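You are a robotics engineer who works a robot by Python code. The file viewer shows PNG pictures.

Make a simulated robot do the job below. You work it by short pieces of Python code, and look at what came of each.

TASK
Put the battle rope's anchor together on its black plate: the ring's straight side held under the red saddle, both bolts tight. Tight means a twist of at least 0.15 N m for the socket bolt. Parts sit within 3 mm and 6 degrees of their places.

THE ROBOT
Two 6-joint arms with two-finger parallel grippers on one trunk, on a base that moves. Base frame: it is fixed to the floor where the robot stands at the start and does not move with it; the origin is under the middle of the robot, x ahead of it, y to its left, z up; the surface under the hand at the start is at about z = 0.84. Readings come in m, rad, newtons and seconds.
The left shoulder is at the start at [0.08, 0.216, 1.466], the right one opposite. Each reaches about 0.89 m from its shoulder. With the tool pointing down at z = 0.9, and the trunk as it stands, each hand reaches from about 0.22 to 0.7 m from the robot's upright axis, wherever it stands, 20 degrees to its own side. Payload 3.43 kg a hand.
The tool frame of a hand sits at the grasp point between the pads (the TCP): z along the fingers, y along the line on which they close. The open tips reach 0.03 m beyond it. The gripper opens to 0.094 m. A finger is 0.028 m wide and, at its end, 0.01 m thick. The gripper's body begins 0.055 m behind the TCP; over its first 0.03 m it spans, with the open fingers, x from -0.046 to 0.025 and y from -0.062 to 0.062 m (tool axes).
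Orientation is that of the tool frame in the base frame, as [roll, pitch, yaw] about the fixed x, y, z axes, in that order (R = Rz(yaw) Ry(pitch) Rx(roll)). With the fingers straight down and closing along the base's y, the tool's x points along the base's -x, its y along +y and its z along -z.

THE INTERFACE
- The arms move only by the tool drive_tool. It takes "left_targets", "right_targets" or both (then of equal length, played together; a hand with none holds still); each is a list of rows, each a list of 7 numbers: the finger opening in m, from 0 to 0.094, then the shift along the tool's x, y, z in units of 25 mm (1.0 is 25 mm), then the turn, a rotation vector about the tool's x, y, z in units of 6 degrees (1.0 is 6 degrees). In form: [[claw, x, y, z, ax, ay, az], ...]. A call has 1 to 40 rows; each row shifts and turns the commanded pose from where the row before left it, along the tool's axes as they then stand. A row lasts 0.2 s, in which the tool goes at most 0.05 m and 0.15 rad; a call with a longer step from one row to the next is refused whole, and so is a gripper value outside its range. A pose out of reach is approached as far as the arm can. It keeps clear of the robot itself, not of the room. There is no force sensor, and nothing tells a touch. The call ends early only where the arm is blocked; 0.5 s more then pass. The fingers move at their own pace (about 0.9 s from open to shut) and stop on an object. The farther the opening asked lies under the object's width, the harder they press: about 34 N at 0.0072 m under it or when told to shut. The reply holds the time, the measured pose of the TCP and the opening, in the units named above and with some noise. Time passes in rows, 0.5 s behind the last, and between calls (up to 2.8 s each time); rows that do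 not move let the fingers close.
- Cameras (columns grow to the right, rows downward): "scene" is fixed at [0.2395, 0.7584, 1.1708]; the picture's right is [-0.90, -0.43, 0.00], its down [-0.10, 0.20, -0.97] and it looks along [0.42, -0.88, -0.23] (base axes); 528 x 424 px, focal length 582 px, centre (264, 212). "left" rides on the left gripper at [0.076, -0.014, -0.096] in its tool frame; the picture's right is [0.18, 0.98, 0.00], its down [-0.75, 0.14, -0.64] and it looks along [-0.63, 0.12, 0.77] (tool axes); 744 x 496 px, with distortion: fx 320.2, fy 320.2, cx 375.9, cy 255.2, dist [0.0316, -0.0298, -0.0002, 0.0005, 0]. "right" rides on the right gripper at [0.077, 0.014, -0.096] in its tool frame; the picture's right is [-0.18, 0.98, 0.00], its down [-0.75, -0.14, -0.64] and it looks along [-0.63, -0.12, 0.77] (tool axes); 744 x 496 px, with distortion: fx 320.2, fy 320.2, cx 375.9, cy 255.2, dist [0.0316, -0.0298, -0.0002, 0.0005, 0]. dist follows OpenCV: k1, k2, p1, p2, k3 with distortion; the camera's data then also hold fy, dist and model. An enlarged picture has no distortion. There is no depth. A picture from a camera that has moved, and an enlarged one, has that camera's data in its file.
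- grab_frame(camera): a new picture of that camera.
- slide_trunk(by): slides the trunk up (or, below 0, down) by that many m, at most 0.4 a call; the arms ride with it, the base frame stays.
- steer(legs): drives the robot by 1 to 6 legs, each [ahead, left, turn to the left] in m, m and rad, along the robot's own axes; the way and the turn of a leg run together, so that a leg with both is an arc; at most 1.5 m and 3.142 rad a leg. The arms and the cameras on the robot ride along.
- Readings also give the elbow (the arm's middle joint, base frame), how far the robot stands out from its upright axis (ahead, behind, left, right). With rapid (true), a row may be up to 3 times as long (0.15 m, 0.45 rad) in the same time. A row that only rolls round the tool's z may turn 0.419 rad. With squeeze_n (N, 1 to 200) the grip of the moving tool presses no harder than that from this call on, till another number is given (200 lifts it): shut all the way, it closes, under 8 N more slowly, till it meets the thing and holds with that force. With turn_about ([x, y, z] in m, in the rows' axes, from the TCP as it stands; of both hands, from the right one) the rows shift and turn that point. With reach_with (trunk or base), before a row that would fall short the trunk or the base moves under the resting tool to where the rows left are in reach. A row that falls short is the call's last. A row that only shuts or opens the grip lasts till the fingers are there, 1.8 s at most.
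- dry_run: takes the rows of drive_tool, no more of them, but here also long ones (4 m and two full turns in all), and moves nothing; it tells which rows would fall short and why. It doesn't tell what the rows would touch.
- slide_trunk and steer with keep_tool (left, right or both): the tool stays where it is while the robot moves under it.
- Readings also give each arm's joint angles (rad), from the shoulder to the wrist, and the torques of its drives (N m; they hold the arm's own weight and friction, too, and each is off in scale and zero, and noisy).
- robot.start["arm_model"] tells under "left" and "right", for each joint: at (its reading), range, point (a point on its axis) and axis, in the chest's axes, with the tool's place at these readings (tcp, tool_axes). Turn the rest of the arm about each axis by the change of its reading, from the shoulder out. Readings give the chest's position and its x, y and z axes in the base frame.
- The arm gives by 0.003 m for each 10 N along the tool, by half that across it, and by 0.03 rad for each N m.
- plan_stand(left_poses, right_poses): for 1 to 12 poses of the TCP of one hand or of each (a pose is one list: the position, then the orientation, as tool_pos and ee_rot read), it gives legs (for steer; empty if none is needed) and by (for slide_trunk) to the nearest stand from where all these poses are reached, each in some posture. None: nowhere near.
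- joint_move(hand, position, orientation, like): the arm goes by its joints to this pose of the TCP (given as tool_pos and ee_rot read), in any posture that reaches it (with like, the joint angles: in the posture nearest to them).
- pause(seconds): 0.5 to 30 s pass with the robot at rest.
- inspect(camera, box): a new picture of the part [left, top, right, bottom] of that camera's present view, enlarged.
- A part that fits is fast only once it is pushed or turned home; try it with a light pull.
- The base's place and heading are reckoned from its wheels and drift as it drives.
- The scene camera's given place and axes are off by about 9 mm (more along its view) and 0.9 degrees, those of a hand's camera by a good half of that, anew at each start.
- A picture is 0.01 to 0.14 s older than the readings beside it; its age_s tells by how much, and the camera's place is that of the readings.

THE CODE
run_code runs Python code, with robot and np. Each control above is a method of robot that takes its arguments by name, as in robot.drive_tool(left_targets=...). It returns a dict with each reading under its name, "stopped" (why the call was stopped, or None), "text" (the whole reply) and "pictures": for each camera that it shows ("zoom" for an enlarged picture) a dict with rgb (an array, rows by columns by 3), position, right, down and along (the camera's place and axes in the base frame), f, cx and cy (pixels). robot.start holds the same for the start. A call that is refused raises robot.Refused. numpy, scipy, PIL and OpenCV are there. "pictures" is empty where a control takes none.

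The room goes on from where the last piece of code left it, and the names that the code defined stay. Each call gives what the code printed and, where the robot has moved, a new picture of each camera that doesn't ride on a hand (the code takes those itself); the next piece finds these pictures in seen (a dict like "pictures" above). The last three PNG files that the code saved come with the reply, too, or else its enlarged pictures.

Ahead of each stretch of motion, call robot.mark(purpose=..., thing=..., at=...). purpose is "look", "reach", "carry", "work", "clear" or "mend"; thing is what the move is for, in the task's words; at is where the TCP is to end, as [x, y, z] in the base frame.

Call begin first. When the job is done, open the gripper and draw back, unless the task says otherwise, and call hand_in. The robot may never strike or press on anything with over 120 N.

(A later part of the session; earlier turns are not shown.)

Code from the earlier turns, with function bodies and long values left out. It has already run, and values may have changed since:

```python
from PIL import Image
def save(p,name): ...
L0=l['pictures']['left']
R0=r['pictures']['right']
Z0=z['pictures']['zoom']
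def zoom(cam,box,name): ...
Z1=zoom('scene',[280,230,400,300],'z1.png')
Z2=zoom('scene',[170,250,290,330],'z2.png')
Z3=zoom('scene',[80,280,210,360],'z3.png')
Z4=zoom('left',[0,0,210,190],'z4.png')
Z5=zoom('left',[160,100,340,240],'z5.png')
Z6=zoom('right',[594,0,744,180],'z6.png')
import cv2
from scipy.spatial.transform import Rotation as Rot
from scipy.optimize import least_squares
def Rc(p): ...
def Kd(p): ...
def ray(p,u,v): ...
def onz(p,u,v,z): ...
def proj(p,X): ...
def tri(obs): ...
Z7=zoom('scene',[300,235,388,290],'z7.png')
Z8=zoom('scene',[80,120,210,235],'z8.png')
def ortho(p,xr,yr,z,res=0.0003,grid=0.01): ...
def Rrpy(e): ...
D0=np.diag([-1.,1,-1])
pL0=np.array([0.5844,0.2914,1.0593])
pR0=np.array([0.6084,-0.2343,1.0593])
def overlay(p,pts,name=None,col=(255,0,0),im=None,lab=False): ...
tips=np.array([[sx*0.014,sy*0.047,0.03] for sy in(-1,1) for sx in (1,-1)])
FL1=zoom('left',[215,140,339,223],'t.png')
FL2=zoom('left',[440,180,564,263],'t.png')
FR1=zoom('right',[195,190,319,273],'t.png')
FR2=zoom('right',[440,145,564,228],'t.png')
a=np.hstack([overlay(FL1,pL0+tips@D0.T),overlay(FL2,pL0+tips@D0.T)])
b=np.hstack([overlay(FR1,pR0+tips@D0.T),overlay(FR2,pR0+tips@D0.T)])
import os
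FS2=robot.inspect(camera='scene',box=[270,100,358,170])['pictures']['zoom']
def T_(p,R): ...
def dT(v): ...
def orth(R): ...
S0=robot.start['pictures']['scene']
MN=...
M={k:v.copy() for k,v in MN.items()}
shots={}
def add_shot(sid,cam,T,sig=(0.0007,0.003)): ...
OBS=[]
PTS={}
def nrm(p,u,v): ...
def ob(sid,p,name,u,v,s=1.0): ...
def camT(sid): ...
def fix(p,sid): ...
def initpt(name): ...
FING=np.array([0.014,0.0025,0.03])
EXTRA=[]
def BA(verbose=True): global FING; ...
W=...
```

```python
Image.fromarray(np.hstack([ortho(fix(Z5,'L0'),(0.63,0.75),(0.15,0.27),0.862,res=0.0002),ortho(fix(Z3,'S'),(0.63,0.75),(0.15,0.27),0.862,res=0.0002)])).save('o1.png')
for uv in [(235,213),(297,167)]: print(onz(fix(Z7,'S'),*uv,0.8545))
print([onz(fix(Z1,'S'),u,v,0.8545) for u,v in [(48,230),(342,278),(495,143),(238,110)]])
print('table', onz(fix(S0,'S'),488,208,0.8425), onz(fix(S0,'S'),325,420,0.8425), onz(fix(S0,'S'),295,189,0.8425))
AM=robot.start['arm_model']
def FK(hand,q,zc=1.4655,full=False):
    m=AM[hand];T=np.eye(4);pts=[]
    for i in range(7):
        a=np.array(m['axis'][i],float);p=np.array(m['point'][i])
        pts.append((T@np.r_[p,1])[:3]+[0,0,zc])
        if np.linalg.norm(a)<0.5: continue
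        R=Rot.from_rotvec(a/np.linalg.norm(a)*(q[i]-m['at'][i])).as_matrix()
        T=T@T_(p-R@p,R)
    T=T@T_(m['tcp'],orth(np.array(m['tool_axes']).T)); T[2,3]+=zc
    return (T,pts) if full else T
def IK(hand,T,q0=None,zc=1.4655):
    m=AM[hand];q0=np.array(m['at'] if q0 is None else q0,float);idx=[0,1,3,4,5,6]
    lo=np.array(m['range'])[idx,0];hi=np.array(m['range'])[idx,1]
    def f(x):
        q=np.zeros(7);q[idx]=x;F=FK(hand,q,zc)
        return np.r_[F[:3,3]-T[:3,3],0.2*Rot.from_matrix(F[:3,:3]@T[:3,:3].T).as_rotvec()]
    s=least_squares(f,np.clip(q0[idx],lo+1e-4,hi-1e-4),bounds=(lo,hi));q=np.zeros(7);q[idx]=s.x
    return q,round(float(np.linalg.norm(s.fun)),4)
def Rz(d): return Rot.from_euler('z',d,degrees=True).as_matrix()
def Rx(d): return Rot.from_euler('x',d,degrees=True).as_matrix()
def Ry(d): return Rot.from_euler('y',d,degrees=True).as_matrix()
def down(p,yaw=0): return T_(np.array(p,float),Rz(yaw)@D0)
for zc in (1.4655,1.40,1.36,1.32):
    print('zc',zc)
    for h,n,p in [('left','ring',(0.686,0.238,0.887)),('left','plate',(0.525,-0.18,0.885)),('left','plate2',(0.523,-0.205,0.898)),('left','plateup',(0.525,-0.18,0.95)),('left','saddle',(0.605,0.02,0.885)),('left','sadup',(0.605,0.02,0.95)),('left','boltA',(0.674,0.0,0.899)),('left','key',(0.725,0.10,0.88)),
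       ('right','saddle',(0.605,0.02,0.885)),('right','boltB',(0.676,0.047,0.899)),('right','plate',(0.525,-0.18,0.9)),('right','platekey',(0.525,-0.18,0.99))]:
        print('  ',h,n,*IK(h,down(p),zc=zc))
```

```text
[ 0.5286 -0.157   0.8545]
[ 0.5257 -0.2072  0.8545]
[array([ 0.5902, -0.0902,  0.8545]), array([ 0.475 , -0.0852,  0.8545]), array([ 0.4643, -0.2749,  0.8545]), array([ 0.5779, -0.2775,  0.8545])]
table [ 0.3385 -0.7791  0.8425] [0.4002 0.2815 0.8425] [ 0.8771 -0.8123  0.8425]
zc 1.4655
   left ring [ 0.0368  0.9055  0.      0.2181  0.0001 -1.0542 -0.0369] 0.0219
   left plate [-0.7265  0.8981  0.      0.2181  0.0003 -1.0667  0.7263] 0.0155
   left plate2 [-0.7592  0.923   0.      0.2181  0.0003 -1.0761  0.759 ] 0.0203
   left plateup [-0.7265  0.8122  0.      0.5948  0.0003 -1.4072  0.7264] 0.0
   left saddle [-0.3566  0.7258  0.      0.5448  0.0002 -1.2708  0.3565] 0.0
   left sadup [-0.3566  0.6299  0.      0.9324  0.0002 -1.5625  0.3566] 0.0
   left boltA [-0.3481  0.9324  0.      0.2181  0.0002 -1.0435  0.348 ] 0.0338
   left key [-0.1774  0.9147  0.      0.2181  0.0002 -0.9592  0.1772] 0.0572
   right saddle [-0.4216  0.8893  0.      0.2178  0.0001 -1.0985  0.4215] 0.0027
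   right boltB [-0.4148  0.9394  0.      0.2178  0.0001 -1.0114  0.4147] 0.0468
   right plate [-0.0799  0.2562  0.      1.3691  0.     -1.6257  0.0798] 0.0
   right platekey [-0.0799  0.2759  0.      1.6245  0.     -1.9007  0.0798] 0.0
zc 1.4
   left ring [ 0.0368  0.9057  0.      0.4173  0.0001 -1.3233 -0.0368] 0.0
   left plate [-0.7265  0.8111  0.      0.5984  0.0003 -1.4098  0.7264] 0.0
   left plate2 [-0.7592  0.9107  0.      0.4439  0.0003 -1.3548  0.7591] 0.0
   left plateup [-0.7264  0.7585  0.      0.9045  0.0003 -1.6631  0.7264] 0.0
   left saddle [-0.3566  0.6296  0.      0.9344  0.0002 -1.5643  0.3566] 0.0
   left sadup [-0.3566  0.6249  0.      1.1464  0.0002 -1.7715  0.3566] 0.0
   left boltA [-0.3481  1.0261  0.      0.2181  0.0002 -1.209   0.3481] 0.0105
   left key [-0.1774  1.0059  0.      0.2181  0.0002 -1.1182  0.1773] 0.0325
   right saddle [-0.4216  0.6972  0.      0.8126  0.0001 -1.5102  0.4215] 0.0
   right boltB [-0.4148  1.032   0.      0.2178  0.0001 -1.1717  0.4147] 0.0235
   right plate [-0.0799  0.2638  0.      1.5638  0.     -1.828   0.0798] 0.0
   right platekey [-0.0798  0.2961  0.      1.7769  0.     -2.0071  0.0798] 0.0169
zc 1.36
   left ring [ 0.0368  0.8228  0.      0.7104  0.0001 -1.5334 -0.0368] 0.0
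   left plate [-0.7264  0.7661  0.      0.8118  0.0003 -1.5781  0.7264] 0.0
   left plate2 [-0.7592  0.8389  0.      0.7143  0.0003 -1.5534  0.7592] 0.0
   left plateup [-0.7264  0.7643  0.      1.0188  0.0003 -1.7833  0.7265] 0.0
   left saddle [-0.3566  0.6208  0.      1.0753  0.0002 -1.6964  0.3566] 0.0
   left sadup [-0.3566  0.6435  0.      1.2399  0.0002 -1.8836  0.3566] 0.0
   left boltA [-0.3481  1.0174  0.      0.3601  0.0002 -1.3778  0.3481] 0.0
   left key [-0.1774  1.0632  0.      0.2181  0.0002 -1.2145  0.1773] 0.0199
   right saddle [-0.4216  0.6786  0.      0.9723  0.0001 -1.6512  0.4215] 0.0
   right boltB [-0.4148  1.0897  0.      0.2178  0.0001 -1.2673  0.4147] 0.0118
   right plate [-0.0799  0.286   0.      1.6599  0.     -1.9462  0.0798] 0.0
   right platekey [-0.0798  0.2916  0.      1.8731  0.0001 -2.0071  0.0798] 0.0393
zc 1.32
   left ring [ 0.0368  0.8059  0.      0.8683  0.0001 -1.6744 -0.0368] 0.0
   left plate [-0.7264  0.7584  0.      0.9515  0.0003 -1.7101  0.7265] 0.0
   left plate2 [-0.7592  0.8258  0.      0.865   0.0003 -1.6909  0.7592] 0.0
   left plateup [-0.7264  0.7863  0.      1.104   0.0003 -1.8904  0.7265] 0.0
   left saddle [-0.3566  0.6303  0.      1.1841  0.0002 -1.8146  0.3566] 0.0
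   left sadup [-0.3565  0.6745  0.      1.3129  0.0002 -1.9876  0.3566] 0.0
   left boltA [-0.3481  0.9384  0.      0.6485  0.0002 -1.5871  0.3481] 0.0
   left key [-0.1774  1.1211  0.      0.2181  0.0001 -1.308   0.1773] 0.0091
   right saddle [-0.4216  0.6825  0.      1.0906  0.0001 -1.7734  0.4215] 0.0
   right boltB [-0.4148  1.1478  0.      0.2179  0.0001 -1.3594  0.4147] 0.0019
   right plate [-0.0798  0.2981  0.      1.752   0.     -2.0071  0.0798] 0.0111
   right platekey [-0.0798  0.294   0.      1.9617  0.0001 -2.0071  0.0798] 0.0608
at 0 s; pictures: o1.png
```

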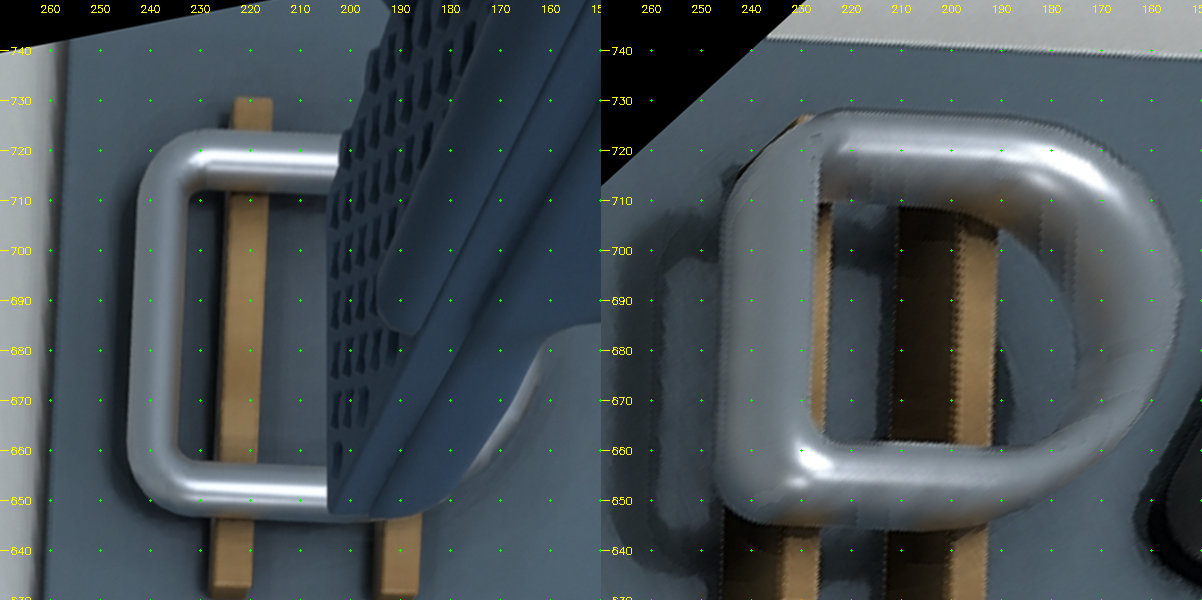

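```python
from scipy.spatial.transform import Slerp
CMD={'left':T_(pL0,D0),'right':T_(pR0,D0)}; GR={'left':0.094,'right':0.094}; LAST={}; LOG=[]
def rv(R): return Rot.from_matrix(R).as_rotvec()
def lerpT(A,B,t): return T_(A[:3,3]*(1-t)+B[:3,3]*t, A[:3,:3]@Rot.from_rotvec(rv(A[:3,:3].T@B[:3,:3])*t).as_matrix())
def dense(Ts,blend=0.04,n=60):
    # polyline with rounded corners
    out=[Ts[0]];cur=Ts[0]
    def L(A,B): return max(np.linalg.norm(A[:3,3]-B[:3,3]),1e-6)
    for i in range(1,len(Ts)):
        if i<len(Ts)-1:
            a=lerpT(Ts[i],Ts[i-1],min(0.5,blend/L(Ts[i],Ts[i-1]))); b=lerpT(Ts[i],Ts[i+1],min(0.5,blend/L(Ts[i],Ts[i+1])))
            out+=[lerpT(cur,a,t) for t in np.linspace(0,1,n)[1:]]
            out+=[lerpT(lerpT(a,Ts[i],t),lerpT(Ts[i],b,t),t) for t in np.linspace(0,1,n)[1:]];cur=b
        else: out+=[lerpT(cur,Ts[i],t) for t in np.linspace(0,1,n)[1:]]
    return out
def timed(Ts,v=0.035,w=0.13,N=None,blend=0.04,ramp=3):
    P=dense(Ts,blend)
    c=np.r_[0,np.cumsum([max(np.linalg.norm(a[:3,3]-b[:3,3])/v,np.linalg.norm(rv(a[:3,:3].T@b[:3,:3]))/w,1e-9) for a,b in zip(P,P[1:])])]
    def prof(n): return np.minimum(1,np.minimum(np.arange(n)+.7,np.arange(n)[::-1]+.5)/ramp)
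    if N is None:
        N=1
        while prof(N).sum()<c[-1]: N+=1
    s=np.cumsum(prof(N));s=s/s[-1]*c[-1];out=[]
    for x in s:
        i=min(max(np.searchsorted(c,x),1),len(c)-1); out.append(lerpT(P[i-1],P[i],min(1,(x-c[i-1])/(c[i]-c[i-1]))))
    return out
def torows(T0,Ts,gs):
    rows=[];A=T0
    for B,g in zip(Ts,gs):
        rows.append([float(g)]+list(map(float,A[:3,:3].T@(B[:3,3]-A[:3,3])/0.025))+list(map(float,rv(A[:3,:3].T@B[:3,:3])/np.radians(6))));A=B
    return rows
def readT(r,h): return T_(r[h+'_tool_pos'],Rrpy(r[h+'_ee_rot']))
def report(r,hands=('left','right')):
    LAST.update(r);LOG.append({k:v for k,v in r.items() if k!='pictures'})
    print('t',r.get('time'),'stopped',r['stopped'],'chest',r.get('chest position'))
    for h in hands:
        T=readT(r,h)
        print(' ',h,'pos',T[:3,3],'err mm',np.round((T[:3,3]-CMD[h][:3,3])*1e3,1),'rot err deg',np.round(np.degrees(rv(T[:3,:3]@CMD[h][:3,:3].T)),2),'grip',r[h+'_grip_width'],'\n     q',r[h+'_joint angles'],'tq',r[h+'_joint torques'])
def play(left=None,right=None,gl=None,gr=None,dry=False,quiet=False,**kw):
    a={};n=max(len(x) for x in (left,right) if x is not None);fin={}
    for h,Ts,g in (('left',left,gl),('right',right,gr)):
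        if Ts is None: continue
        Ts=list(Ts)+[Ts[-1]]*(n-len(Ts)); g=GR[h] if g is None else g
        gs=[g]*n if np.isscalar(g) else list(g)+[g[-1]]*(n-len(g))
        a[h+'_targets']=torows(CMD[h],Ts,gs);fin[h]=(Ts[-1],gs[-1])
    if dry: print(n,'rows:',robot.dry_run(**a)['text']);return
    r=robot.drive_tool(**a,**kw)
    for h in fin: CMD[h]=fin[h][0].copy();GR[h]=fin[h][1]
    if quiet and not r['stopped']: LAST.update(r);LOG.append({k:v for k,v in r.items() if k!='pictures'})
    else: report(r,tuple(fin))
    if r['stopped']: print(r['text'])
    return r
def campic(h,T):
    C=T@M[h];q=dict(L0);q['position']=C[:3,3];q['right'],q['down'],q['along']=C[:3,0],C[:3,1],C[:3,2];return q
for p,rx,ry,yaw in [((0.50,-0.42,0.98),20,0,0),((0.50,-0.42,0.97),25,-10,0),((0.48,-0.41,0.96),25,-15,0),((0.52,-0.41,0.96),25,-10,0),((0.52,-0.41,0.96),25,-10,25),((0.5,-0.41,0.95),30,-15,15)]:
    T=T_(p,Rx(rx)@Ry(ry)@Rz(yaw)@D0);q,e=IK('right',T,zc=1.34)
    c=campic('right',T);print(p,rx,ry,yaw,q,e,proj(c,[[0.527,-0.182,0.86],[0.527,-0.21,0.92]]).round().ravel(),c['position'])
```

```text
(0.5, -0.42, 0.98) 20 0 0 [ 0.5904  0.4101  0.      1.6543  0.4047 -2.0071 -0.3682] 0.0581 [606.  93. 651. 121.] [ 0.4268 -0.4379  1.0687]
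(0.5, -0.42, 0.97) 25 -10 0 [ 0.6513  0.384   0.      1.6794  0.5575 -2.0071 -0.3302] 0.0287 [593.  44. 641.  81.] [ 0.4123 -0.4396  1.044 ]
(0.48, -0.41, 0.96) 25 -15 0 [ 0.6778  0.297   0.      1.7912  0.5888 -2.0071 -0.3265] 0.0159 [591.  55. 636. 103.] [ 0.3861 -0.4262  1.0269]
(0.52, -0.41, 0.96) 25 -10 0 [ 0.6077  0.4256  0.      1.6034  0.5387 -2.0071 -0.3159] 0.0168 [603.  21. 659.  56.] [ 0.4323 -0.4296  1.034 ]
(0.52, -0.41, 0.96) 25 -10 25 [ 0.6077  0.4256  0.      1.6035  0.5387 -2.0071 -0.7522] 0.0168 [576. 125. 610. 173.] [ 0.4335 -0.4589  1.0206]
(0.5, -0.41, 0.95) 30 -15 15 [ 0.6749  0.3637  0.      1.6491  0.6518 -2.0071 -0.5725] 0.0071 [571.  86. 611. 138.] [ 0.4051 -0.4487  1.0053]
at 0 s; pictures: none, as the robot has not moved
```

```python
for p,rx,ry,yaw in [((0.56,-0.41,0.95),25,-20,30),((0.56,-0.40,0.95),25,-15,40),((0.58,-0.40,0.95),25,-12,40),((0.58,-0.40,0.96),20,-12,45),((0.57,-0.39,0.96),15,-10,60)]:
    T=T_(p,Rx(rx)@Ry(ry)@Rz(yaw)@D0);q,e=IK('right',T,zc=1.345)
    c=campic('right',T);print(p,rx,ry,yaw,q,e,proj(c,[[0.527,-0.182,0.86],[0.527,-0.21,0.92]]).round().ravel(),c['position'])
for n,p in [('boltA',(0.674,0.0,0.899)),('boltAup',(0.674,0.0,0.95)),('sadup',(0.605,0.02,0.96)),('mid',(0.56,-0.08,0.96)),('mid2',(0.6,0.03,0.95))]: print(n,*IK('left',down(p),zc=1.345))
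print(IK('left',T_(pL0-[0,0,0.12],D0),zc=1.3455))
```

```text
(0.56, -0.41, 0.95) 25 -20 30 [ 0.5917  0.4402  0.      1.5364  0.5726 -1.8537 -0.8387] 0.0 [658.  70. 697. 135.] [ 0.4634 -0.4579  0.9939]
(0.56, -0.4, 0.95) 25 -15 40 [ 0.5601  0.4717  0.      1.501   0.5397 -1.9182 -0.9981] 0.0 [610. 131. 641. 189.] [ 0.4742 -0.4627  0.9976]
(0.58, -0.4, 0.95) 25 -12 40 [ 0.5313  0.5483  0.      1.3797  0.5128 -1.9162 -1.0029] 0.0 [623. 118. 664. 172.] [ 0.498  -0.4646  1.0016]
(0.58, -0.4, 0.96) 20 -12 45 [ 0.5047  0.5388  0.      1.4502  0.4342 -1.9338 -1.0854] 0.0 [623. 151. 656. 203.] [ 0.5014 -0.4652  1.0158]
(0.57, -0.39, 0.96) 15 -10 60 [ 0.4622  0.5043  0.      1.5306  0.3379 -1.9701 -1.3438] 0.0 [568. 228. 587. 278.] [ 0.5069 -0.4654  1.0223]
boltA [-0.3481  0.9683  0.      0.5093  0.0002 -1.4778  0.3481] 0.0
boltAup [-0.3481  0.9298  0.      0.7468  0.0002 -1.6769  0.3481] 0.0
sadup [-0.3566  0.6616  0.      1.2877  0.0002 -1.9495  0.3566] 0.0
mid [-0.5518  0.6721  0.      1.2686  0.0003 -1.9409  0.5519] 0.0
mid2 [-0.3428  0.6292  0.      1.3136  0.0002 -1.943   0.3428] 0.0
(array([ 0.1489,  0.5003,  0.    ,  1.5006,  0.    , -2.0011, -0.1489]), 0.0)
at 0 s; pictures: none, as the robot has not moved
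```

```python
PIC={}
def shot(sid,h,T=None,sig=(0.0007,0.003)):
    p=robot.grab_frame(camera=h)['pictures'][h]
    add_shot(sid,h,CMD[h] if T is None else T,sig);PIC[sid]=p;return p
RING=np.array([0.6855,0.2385,0.8615]);RYAW=-2.3
robot.mark(purpose='reach',thing='ring',at=[0.6855,0.2385,0.889])
r=robot.slide_trunk(by=-0.12)
for h in CMD: CMD[h][2,3]-=0.12
report(r)
shot('L1','left');shot('R1','right')
TRpark=T_((0.58,-0.40,0.95),Rx(25)@Ry(-12)@Rz(40)@D0)
pr=timed([CMD['right'],TRpark]); pl=timed([CMD['left'],down([RING[0],RING[1],0.925],RYAW)],N=len(pr))
play(left=pl,right=pr,gl=0.032,dry=True)
save(PIC['L1'],'l1.png');save(PIC['R1'],'r1.png')
```

```text
t 2.0 stopped None chest [-0.0001, -0.0015, 1.3445]
  left pos [0.5854 0.2905 0.9396] err mm [ 1.  -0.9  0.3] rot err deg [ 0.02 -0.06  0.03] grip 0.0938 
     q [0.148, 0.503, 0.0, 1.501, 0.0, -2.002, -0.148] tq [-0.11, 16.52, 0.17, 6.86, -0.14, 0.19, 0.0]
  right pos [ 0.6088 -0.2343  0.9393] err mm [0.4 0.  0. ] rot err deg [0.02 0.06 0.03] grip 0.094 
     q [0.035, 0.553, 0.0, 1.412, 0.0, -1.965, -0.035] tq [0.08, 19.74, 0.4, 6.44, 0.0, 0.11, -0.02]
9 rows: every row is in reach
at 2 s; pictures: scene, l1.png, r1.png
```

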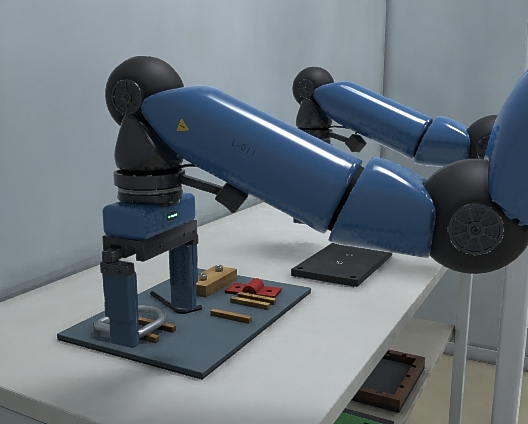

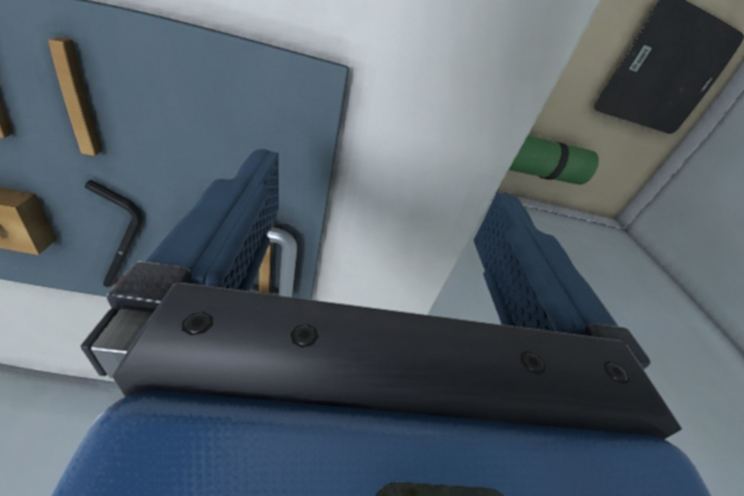

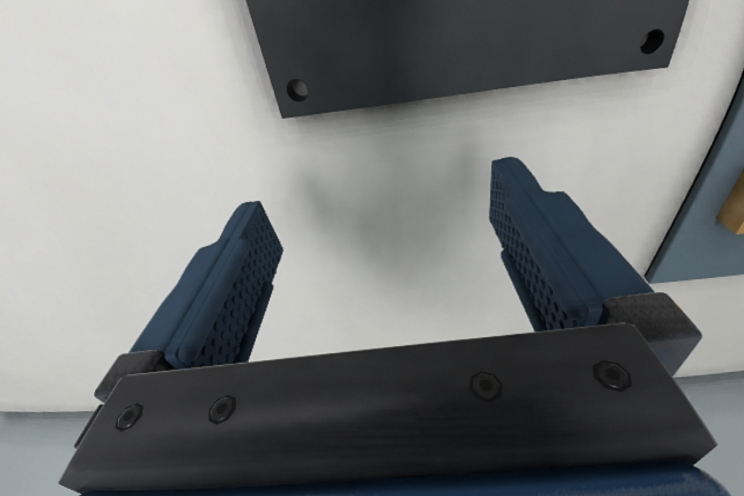

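```python
def zq(cam,box): return robot.inspect(camera=cam,box=[int(b) for b in box])['pictures']['zoom']
def zat(cam,u,v,k=6):
    W_,H_=(528,424) if cam=='scene' else (744,496); w,h=W_/k,H_/k
    l=min(max(u-w/2,0),W_-w);t=min(max(v-h/2,0),H_-h); return zq(cam,[l,t,l+w,t+h])
ZL1a=zat('left',80,230,4); ZL1b=zat('left',345,70,6); ZR1a=zat('right',295,100); ZR1b=zat('right',655,50)
r=play(left=pl,right=pr,gl=0.032)
shot('L2','left');shot('R2','right')
save(PIC['L2'],'l2.png');save(PIC['R2'],'r2.png')
Image.fromarray(np.vstack([np.hstack([ZL1a['rgb'],ZL1b['rgb']]),np.hstack([ZR1a['rgb'],ZR1b['rgb']])])).save('m.png')
```

```text
t 4.2 stopped None chest [0.0, -0.0015, 1.3445]
  left pos [0.6859 0.2401 0.9245] err mm [ 0.4  1.6 -0.5] rot err deg [ 0.03 -0.    0.03] grip 0.0321 
     q [0.038, 0.805, 0.0, 0.915, -0.002, -1.719, -0.079] tq [-0.06, 21.49, 0.26, 7.4, -0.08, -0.06, -0.05]
  right pos [ 0.5801 -0.4006  0.95  ] err mm [ 0.1 -0.6  0. ] rot err deg [ 0.2   0.07 -0.3 ] grip 0.094 
     q [0.532, 0.546, 0.0, 1.382, 0.515, -1.916, -0.998] tq [0.32, 20.3, 0.58, 6.39, 0.37, -0.04, 0.02]
at 4 s; pictures: scene, l2.png, r2.png, m.png
```

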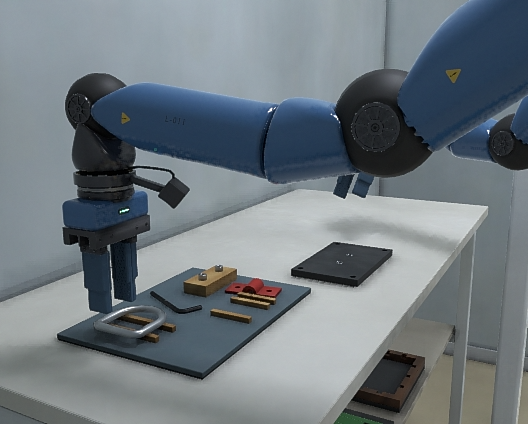

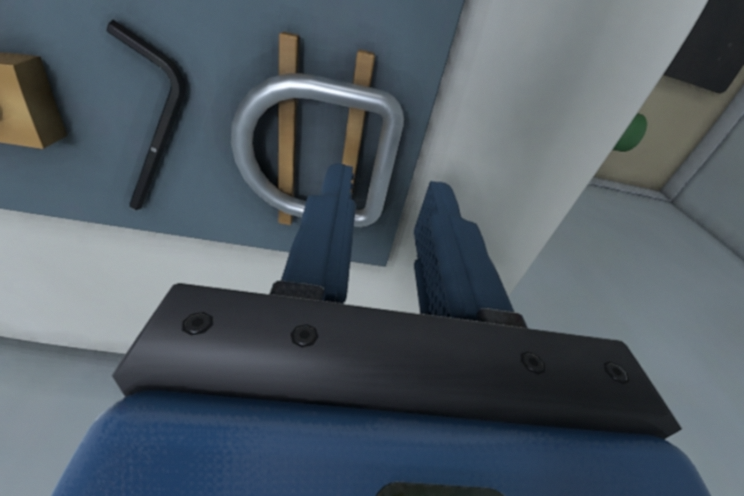

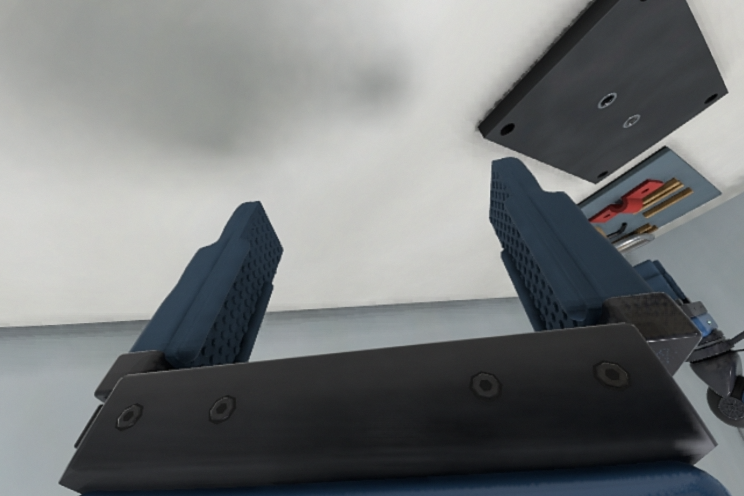

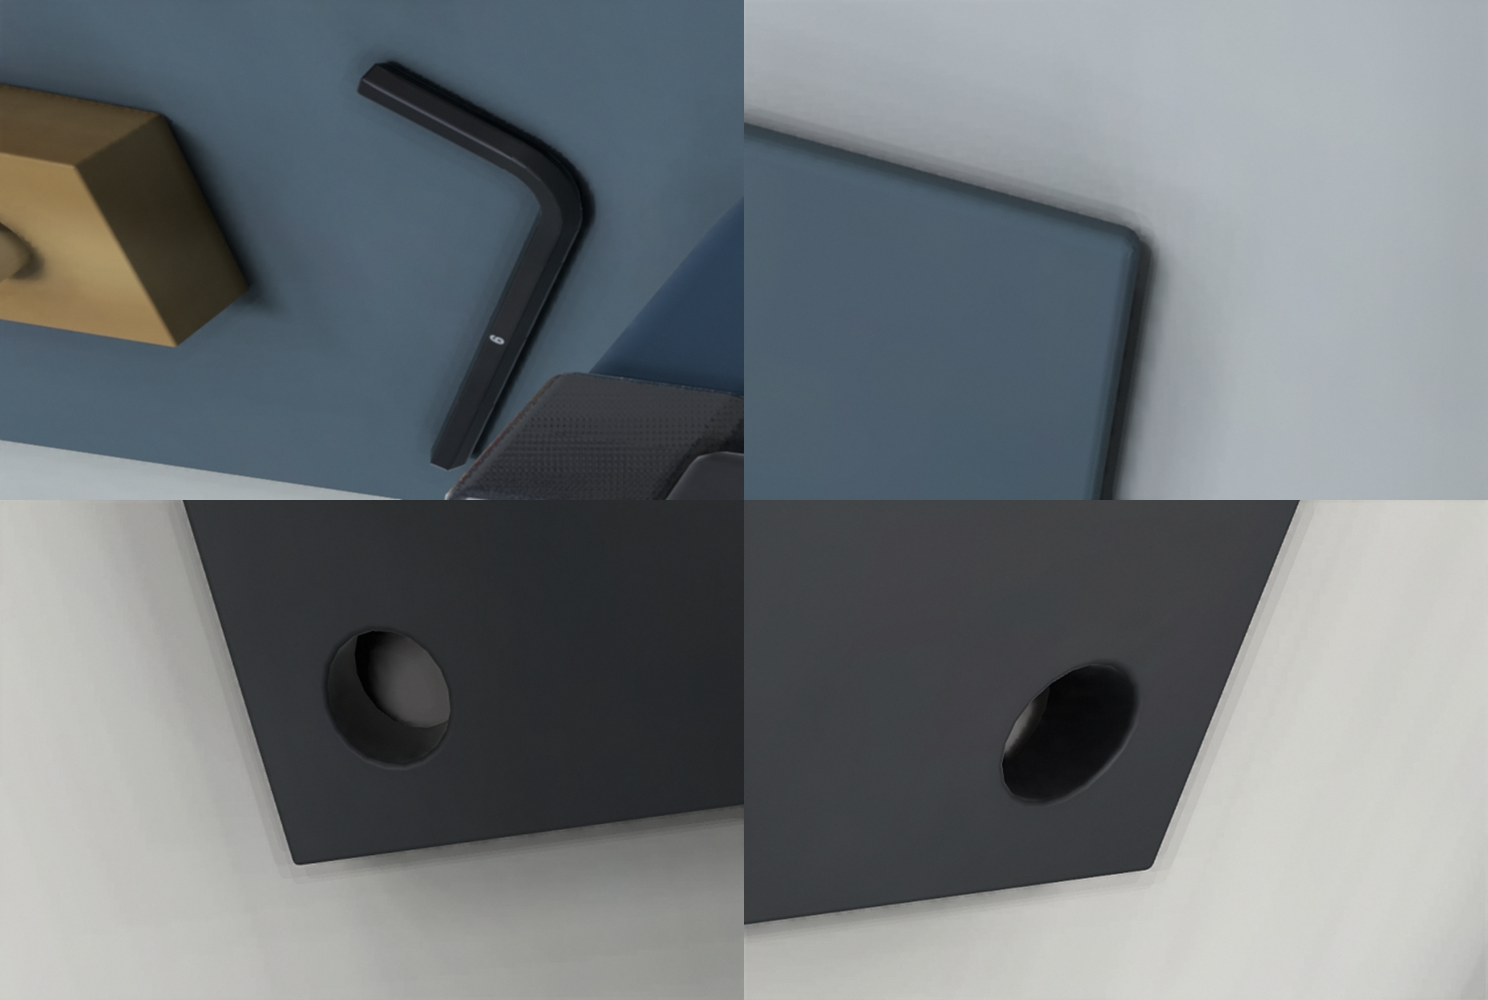

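```python
def mosaic(ps,name,cols=2):
    ims=[p['rgb'] if isinstance(p,dict) else p for p in ps]
    ims=[np.pad(i,((0,500-i.shape[0]),(0,744-i.shape[1]),(0,0))) for i in ims]
    while len(ims)%cols: ims.append(np.zeros_like(ims[0]))
    Image.fromarray(np.vstack([np.hstack(ims[i:i+cols]) for i in range(0,len(ims),cols)])).save(name)
ZL2a=zat('left',100,110,2.4); ZL2b=zat('left',340,150,2)
ZL2c=zat('left',390,190,5)
ZR2a=zat('right',619,110,6); ZR2b=zat('right',545,140,4); ZR2c=zat('right',680,70,3)
ZS2=zat('scene',125,310,6)
mosaic([ZL2a,ZL2b,ZL2c,ZS2],'m1.png'); mosaic([ZR2a,ZR2b,ZR2c],'m2.png')
```

```text
at 4 s; pictures: m1.png, m2.png
```

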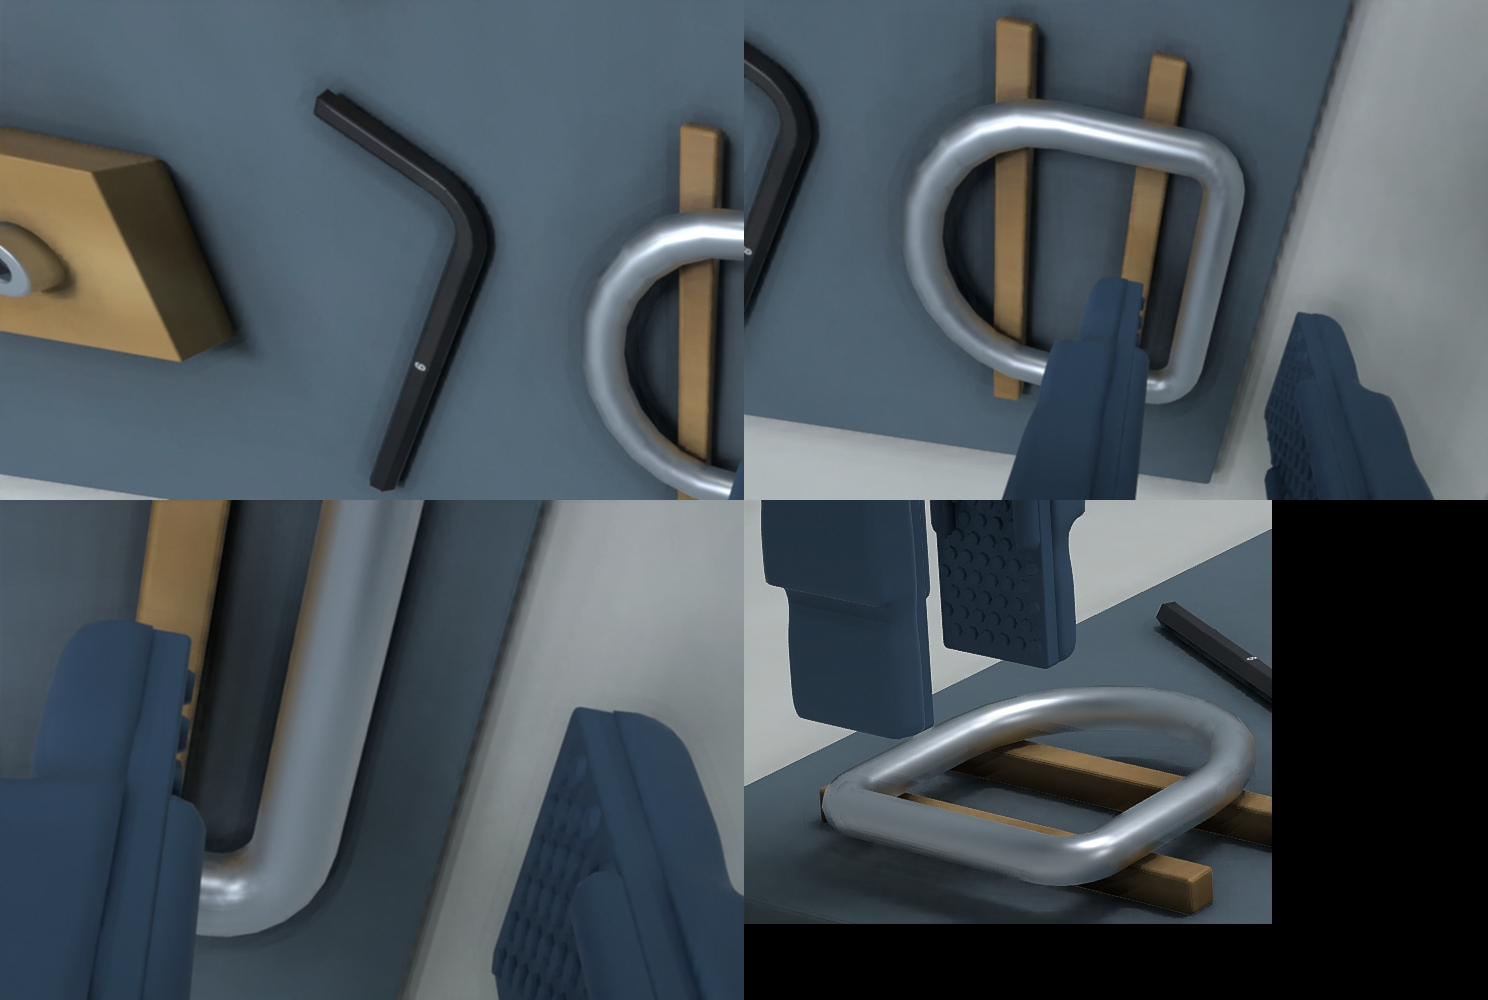

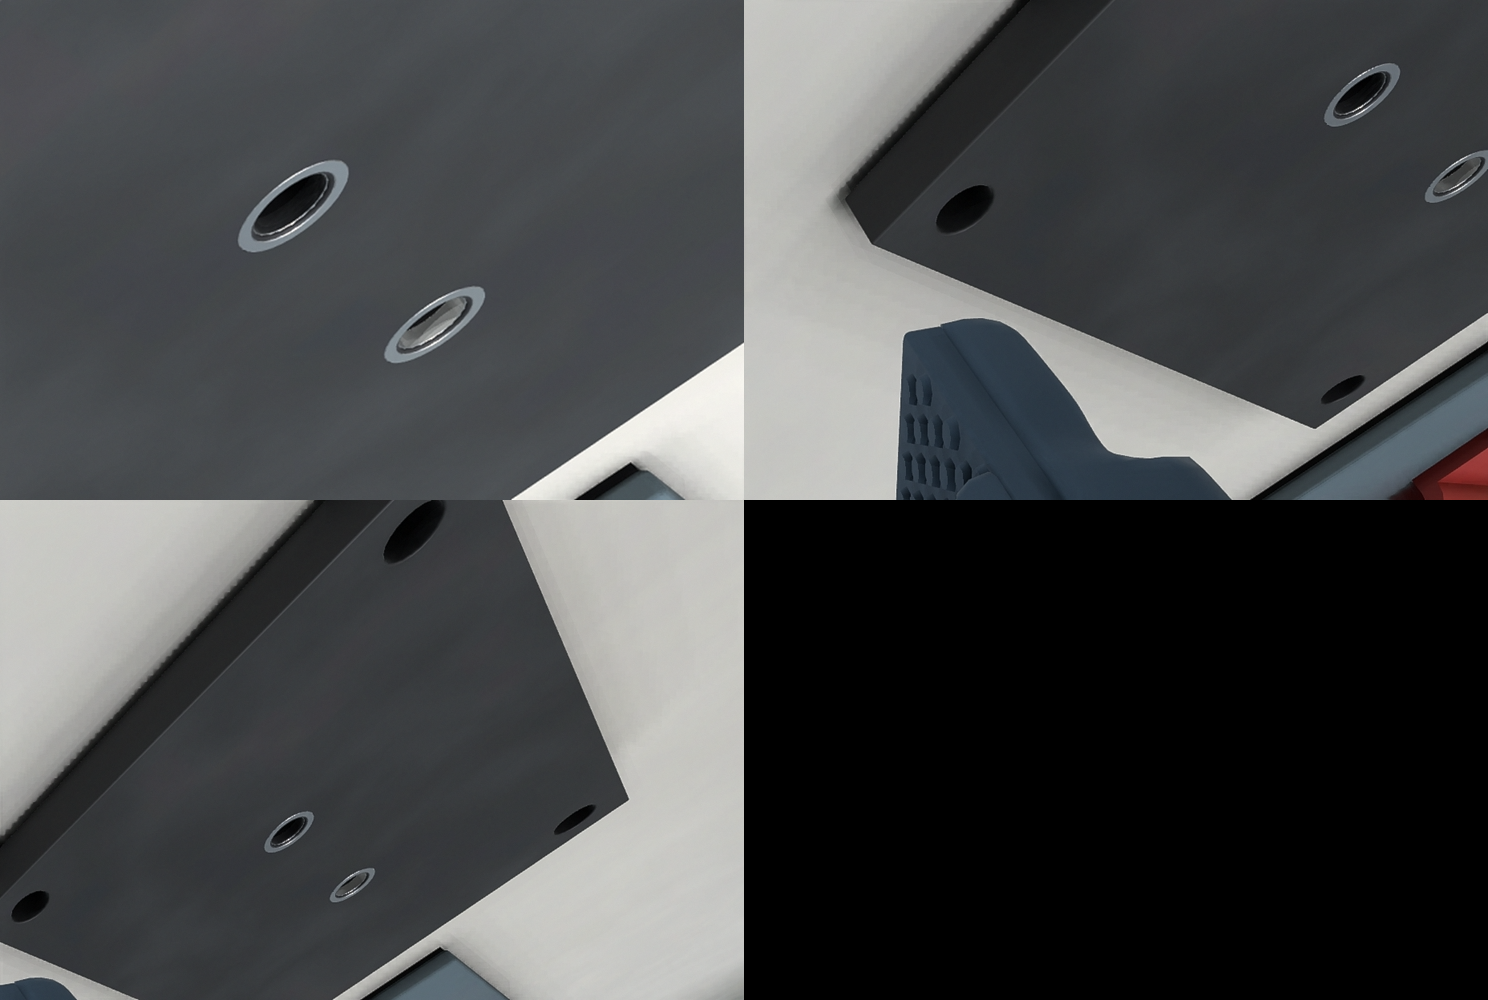

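```python
from scipy.ndimage import map_coordinates, gaussian_filter
def gray(p,s=0.7): return gaussian_filter(p['rgb'].astype(float).mean(2),s)
def circ(p,c,r,sign,w=0.0008,ang=(0,360),it=3,g=None,fixr=False,show=None):
    # horizontal circle, centre c, radius r; sign +1: brighter outside
    g=gray(p) if g is None else g;c=np.array(c,float);th=np.radians(np.linspace(*ang,72,endpoint=False))
    for k in range(it):
        ww=w if k==0 else min(w,0.0005);rs=r+np.linspace(-ww,ww,61);pts=[];wt=[]
        for t in th:
            P=c+np.outer(rs,[np.cos(t),np.sin(t),0]);uv=proj(p,P)
            if uv.min()<1 or uv[:,0].max()>g.shape[1]-2 or uv[:,1].max()>g.shape[0]-2: continue
            d=np.gradient(map_coordinates(g,[uv[:,1],uv[:,0]],order=3,prefilter=False));d=np.abs(d) if sign==0 else sign*d
            i=np.argmax(d)
            if 0<i<60: pts.append(P[i,:2]);wt.append(d[i])
        pts=np.array(pts)
        s=least_squares(lambda x:np.linalg.norm(pts-x[:2],axis=1)-(r if fixr else x[2]),np.r_[c[:2],r],loss='cauchy',f_scale=0.00008,x_scale=1e-3)
        c[:2]=s.x[:2];r=r if fixr else s.x[2]
    if show is not None:
        for u,v in proj(p,c+r*np.c_[np.cos(th),np.sin(th),0*th]): cv2.circle(show,(int(round(u)),int(round(v))),1,(0,255,0),-1)
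    return c,r,float(np.median(np.abs(s.fun)))
def obc(sid,p,name,u,v,z,r,sign,s=0.5,**k):
    q=fix(p,sid);c,rr,e=circ(q,onz(q,u,v,z),r,sign,**k);uv=proj(q,c)[0];print(sid,name,c,round(rr*1e3,2),round(e*1e3,3),uv-[u,v]);ob(sid,p,name,*uv,s)
OBS[:]=[o for o in OBS if o[1] not in('ph1','ph2','pc1','pc2')]
zp=0.8545
obc('R2',ZR2a,'H2',293.5,206,zp,0.0062,-1);obc('R2',ZR2a,'H1',434.5,324.5,zp,0.0062,-1)
obc('S',Z7,'H1',235,213,zp,0.0062,-1);obc('S',Z7,'H2',297,167,zp,0.0062,-1)
for sid,p,n,u,v in [('R2',ZR2b,'ph2',221,209),('R2',ZR2b,'ph1',599,389),('R2',ZR2c,'ph4',575,319),('R2',ZR2c,'ph3',414,33),('R1',ZR1a,'ph2',388.5,198),('R1',ZR1b,'ph1',326,233),('S',Z1,'ph1',90,226),('S',Z1,'ph2',252,119),('S',Z1,'ph4',321,264),('S',Z1,'ph3',460,147),('R0',Z6,'ph1',34,109)]:
    obc(sid,p,n,u,v,zp,0.0055,1,s=0.7)
for sid,p,n,u,v in [('R2',ZR2b,'pc2',129,243),('R2',ZR2b,'pc1',571,428),('R2',ZR2c,'pc4',629,299),('R1',ZR1a,'pc2',295,364),('R1',ZR1b,'pc1',408,369),('S',Z1,'pc1',48,230),('S',Z1,'pc2',238,110),('S',Z1,'pc4',342,278),('R0',Z6,'pc1',66,151),
   ('L1',ZL1a,'blk2',75,165),('L1',ZL1a,'blk3',177,346),('L1',ZL1a,'keydot',497,340),('L2',ZL2a,'blk2',93,171),('L2',ZL2a,'blk3',181,361),('L2',ZL2a,'keydot',420,367),('L2',ZL2b,'tr2',466,483),('S',ZS2,'keydot',508,158),('L1',ZL1b,'tr1',396,230)]:
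    ob(sid,p,n,u,v,1.5 if n!='tr1' else 5)
for sid,p,n,u,v,s in [('L2',ZL2c,'F:L2:1:-1:0.032',191,135,2.5),('L2',ZL2c,'F:L2:1:1:0.032',576,207,2.5),('L2',ZL2c,'F:L2:-1:1:0.032',492,472,2.5),('S',ZS2,'F:L2:-1:-1:0.032',199,146,1.5),('S',ZS2,'F:L2:1:-1:0.032',303,168,1.5)]: ob(sid,p,n,u,v,s)
EXTRA.append(lambda P:np.array([P[n][2]-P['ph1'][2] for n in('ph3','ph4','pc4','H1','H2')])/0.0002)
BA()
for n in PTS: print(n,PTS[n])
print(np.linalg.norm(PTS['H1']-PTS['H2']))
```

```text
R2 H2 [ 0.5246 -0.2067  0.8545] 6.21 0.036 [-1.1193  0.7293]
R2 H1 [ 0.5272 -0.1568  0.8545] 6.22 0.051 [-0.6428  0.4355]
S H1 [ 0.5289 -0.1578  0.8545] 6.23 0.115 [ 0.01   -0.9642]
S H2 [ 0.5259 -0.2077  0.8545] 6.26 0.079 [-0.2652 -0.5148]
R2 ph2 [ 0.5673 -0.2675  0.8545] 5.0 0.047 [-0.7809  0.19  ]
R2 ph1 [ 0.576  -0.1022  0.8545] 5.0 0.062 [-0.8456  0.3866]
R2 ph4 [ 0.4843 -0.0967  0.8545] 5.03 0.068 [-0.972   0.5228]
R2 ph3 [ 0.4755 -0.2623  0.8545] 5.05 0.034 [-0.6306 -1.4029]
R1 ph2 [ 0.5675 -0.2665  0.8545] 5.27 0.038 [-0.7192 -0.6206]
R1 ph1 [ 0.5775 -0.1006  0.8545] 5.09 0.075 [-0.9034  1.    ]
S ph1 [ 0.5777 -0.1015  0.8545] 5.16 0.108 [-0.0152 -0.1567]
S ph2 [ 0.5682 -0.2674  0.8545] 4.93 0.115 [-0.0191 -0.6286]
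S ph4 [ 0.4865 -0.0976  0.8545] 4.98 0.12 [-0.1604 -1.0281]
S ph3 [ 0.4762 -0.2629  0.8545] 5.14 0.127 [-0.0885  0.0288]
R0 ph1 [ 0.5774 -0.1013  0.8545] 5.32 0.067 [-1.5394  0.465 ]
rms 0.6428928751790962 FING [0.0139 0.001  0.0299]
left [-0.0046  0.0039 -0.0004  0.0041  0.002  -0.0063]
right [ 0.0004 -0.002   0.0069 -0.0058 -0.0062  0.0015]
scene [0.0005 0.0086 0.0002 0.0012 0.0065 0.0039]
L0 [ 0.0002 -0.0002 -0.0002  0.0002 -0.     -0.0009]
R0 [ 0.0003 -0.      0.0005  0.0019  0.001  -0.001 ]
L1 [-0.0005 -0.0002 -0.0003  0.0011 -0.0011  0.0002]
R1 [-0.0003 -0.0002  0.0003  0.0009 -0.0007 -0.0025]
L2 [ 0.0001  0.0008 -0.0003 -0.0012  0.0017 -0.0003]
R2 [ 0.0002  0.0001 -0.      0.0006 -0.0009  0.0023]
  big R0 F:R0:-1:1:0.094 [0.129  2.8066]
  big L2 F:L2:-1:1:0.032 [ 0.1572 -4.8537]
blk1 [ 0.6539 -0.02    0.8671]
blk2 [0.6579 0.0693 0.8669]
blk3 [0.6974 0.0675 0.8669]
blk4 [ 0.6935 -0.0217  0.867 ]
boltA [0.6742 0.0007 0.8751]
boltB [0.6767 0.0467 0.8749]
keydot [0.696  0.1162 0.8555]
pc1 [ 0.5902 -0.0902  0.8542]
pc2 [ 0.5791 -0.2794  0.8542]
ph1 [ 0.5776 -0.1015  0.8543]
ph2 [ 0.568  -0.267   0.8542]
sad1 [ 0.5686 -0.0022  0.854 ]
sad3 [0.6418 0.0427 0.8545]
sad4 [0.6456 0.0072 0.8544]
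sh_far [0.6297 0.0233 0.8544]
sh_near [0.5801 0.0174 0.8545]
tr1 [0.5457 0.2646 0.8486]
tr2 [0.7651 0.2551 0.8485]
tr3 [ 0.751  -0.0427  0.8487]
H1 [ 0.5283 -0.1565  0.8544]
H2 [ 0.5254 -0.2064  0.8544]
pc4 [ 0.4745 -0.0842  0.8543]
ph3 [ 0.476  -0.2619  0.8543]
ph4 [ 0.4858 -0.0963  0.8544]
0.04995149794338692
at 4 s; pictures: none, as the robot has not moved
```

```python
def ringline(a=0.033,b=0.041,rc=0.008):
    P=[];Tn=[]
    for x in np.linspace(-a+rc+.002,a-rc-.002,25): P.append([x,0,0]);Tn.append([1,0,0])
    for s in(-1,1):
        for y in np.linspace(-rc-.002,-b,14): P.append([s*a,y,0]);Tn.append([0,1,0])
    for t in np.linspace(0.1,np.pi-0.1,36): P.append([a*np.cos(t),-b-a*np.sin(t),0]);Tn.append([-np.sin(t),-np.cos(t),0])
    return np.array(P),np.array(Tn,float)
def sil(p,P,Tn,r):
    v=P-p['position'];n=np.cross(v,Tn);n/=np.linalg.norm(n,axis=1)[:,None]
    return np.vstack([P+r*n,P-r*n]),np.vstack([n,-n])
def edgefit(views,model,x0,ws=(0.002,0.001,0.0005),prior=None,sign=0,name=None):
    # model(x,p)-> points, outward normals (3D); views: list of (pic, mask function or None)
    x=np.array(x0,float);gs=[np.stack([gaussian_filter(p['rgb'][...,c].astype(float),0.8) for c in range(3)]) for p,_ in views]
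    for w in ws:
        tg=[]
        for (p,mk),g in zip(views,gs):
            P,N=model(x,p);ds=np.linspace(-w,w,41);uv=proj(p,(P[:,None]+ds[None,:,None]*N[:,None]).reshape(-1,3)).reshape(len(P),41,2)
            pr=np.stack([map_coordinates(c,[uv[...,1],uv[...,0]],order=1) for c in g]);d=np.gradient(pr,axis=2)
            d=np.linalg.norm(d,axis=0) if sign==0 else sign*d.mean(0)
            i=np.argmax(d*(1-0.3*(ds/w)**2),axis=1);t=uv[np.arange(len(P)),i]
            ok=(i>0)&(i<40)&(t.min(1)>2)&(t[:,0]<g.shape[2]-3)&(t[:,1]<g.shape[1]-3)
            if mk is not None: ok&=mk(t)
            e=uv[:,-1]-uv[:,0];sc=np.linalg.norm(e,axis=1)/(2*w);e/=np.linalg.norm(e,axis=1)[:,None];tg.append((t,e,ok,sc))
        def f(x):
            r=[(((proj(p,model(x,p)[0])-t)*e).sum(1)/sc)[ok]/0.0001 for (p,_),(t,e,ok,sc) in zip(views,tg)]
            if prior is not None: r.append((x-x0)/np.array(prior))
            return np.concatenate(r)
        s=least_squares(f,x,loss='cauchy',f_scale=max(1,w/0.0005),x_scale=1e-3,diff_step=None);x=s.x
    if name:
        ims=[]
        for p,mk in views:
            im=p['rgb'].copy()
            for u,v in proj(p,model(x,p)[0]):
                if abs(u)<1e4 and abs(v)<1e4: cv2.circle(im,(int(round(u)),int(round(v))),1,(255,0,0),-1)
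            ims.append(im)
        mosaic(ims,name,cols=min(2,len(ims)))
    return x,float(np.median(np.abs(s.fun)))*0.1
def ringmodel(x,p):
    P,Tn=ringline(x[4],x[5]);R=Rot.from_rotvec([x[7] if len(x)>7 else 0,0,x[3]]).as_matrix()
    return sil(p,P@R.T+x[:3],Tn@R.T,x[6])
xr,e=edgefit([(fix(ZL2b,'L2'),None),(fix(ZS2,'S'),None),(fix(Z5,'L0'),lambda t:t[:,0]>480)],ringmodel,[0.6855,0.238,0.8615,np.radians(-2.3),0.033,0.041,0.005],name='m1.png')
print(xr,np.degrees(xr[3]),e)
print('ring in tool frame (L2 fitted):',np.linalg.inv(shots['L2']['T'])@np.r_[xr[:3],1])
```

```text
[ 0.6854  0.2385  0.8622 -0.0423  0.0329  0.0399  0.0049] -2.42473749203644 0.059002348961782095
ring in tool frame (L2 fitted): [-0.0001 -0.0009  0.0631  1.    ]
at 4 s; pictures: m1.png
```

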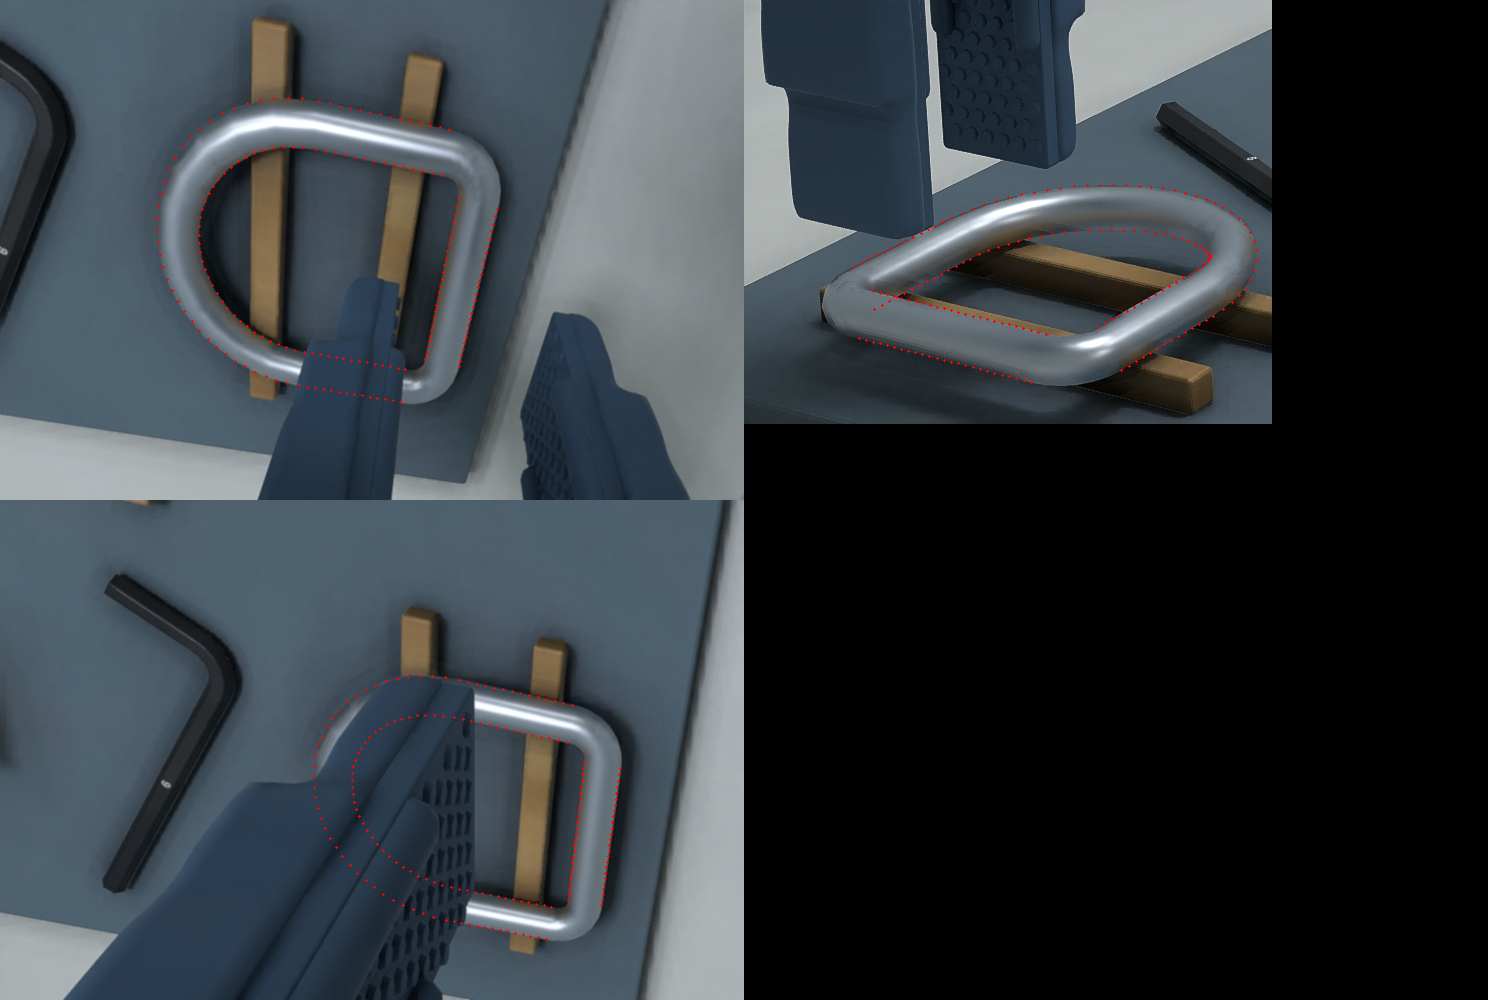

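```python
robot.mark(purpose='reach',thing='ring',at=[0.6854,0.238,0.8885])
pl=timed([CMD['left'],down([0.6854,0.238,0.8885],-2.4)],v=0.012,ramp=2)
n=len(pl)
r=play(left=pl+[pl[-1]],gl=list(np.linspace(0.030,0.024,n))+[0.0])
shot('L3','left');ZL3=zat('left',340,170,2);ZS3=zat('scene',125,315,6)
mosaic([ZL3,ZS3],'m1.png')
```

```text
t 6.1 stopped None chest [-0.0001, -0.0015, 1.3445]
  left pos [0.6866 0.2365 0.887 ] err mm [ 1.2 -1.5 -1.5] rot err deg [0.04 0.11 0.19] grip 0.0094 
     q [0.035, 0.812, 0.0, 0.784, -0.002, -1.597, -0.073] tq [-0.18, 22.05, 0.18, 7.26, 0.06, 0.13, 0.13]
at 6 s; pictures: scene, m1.png
```

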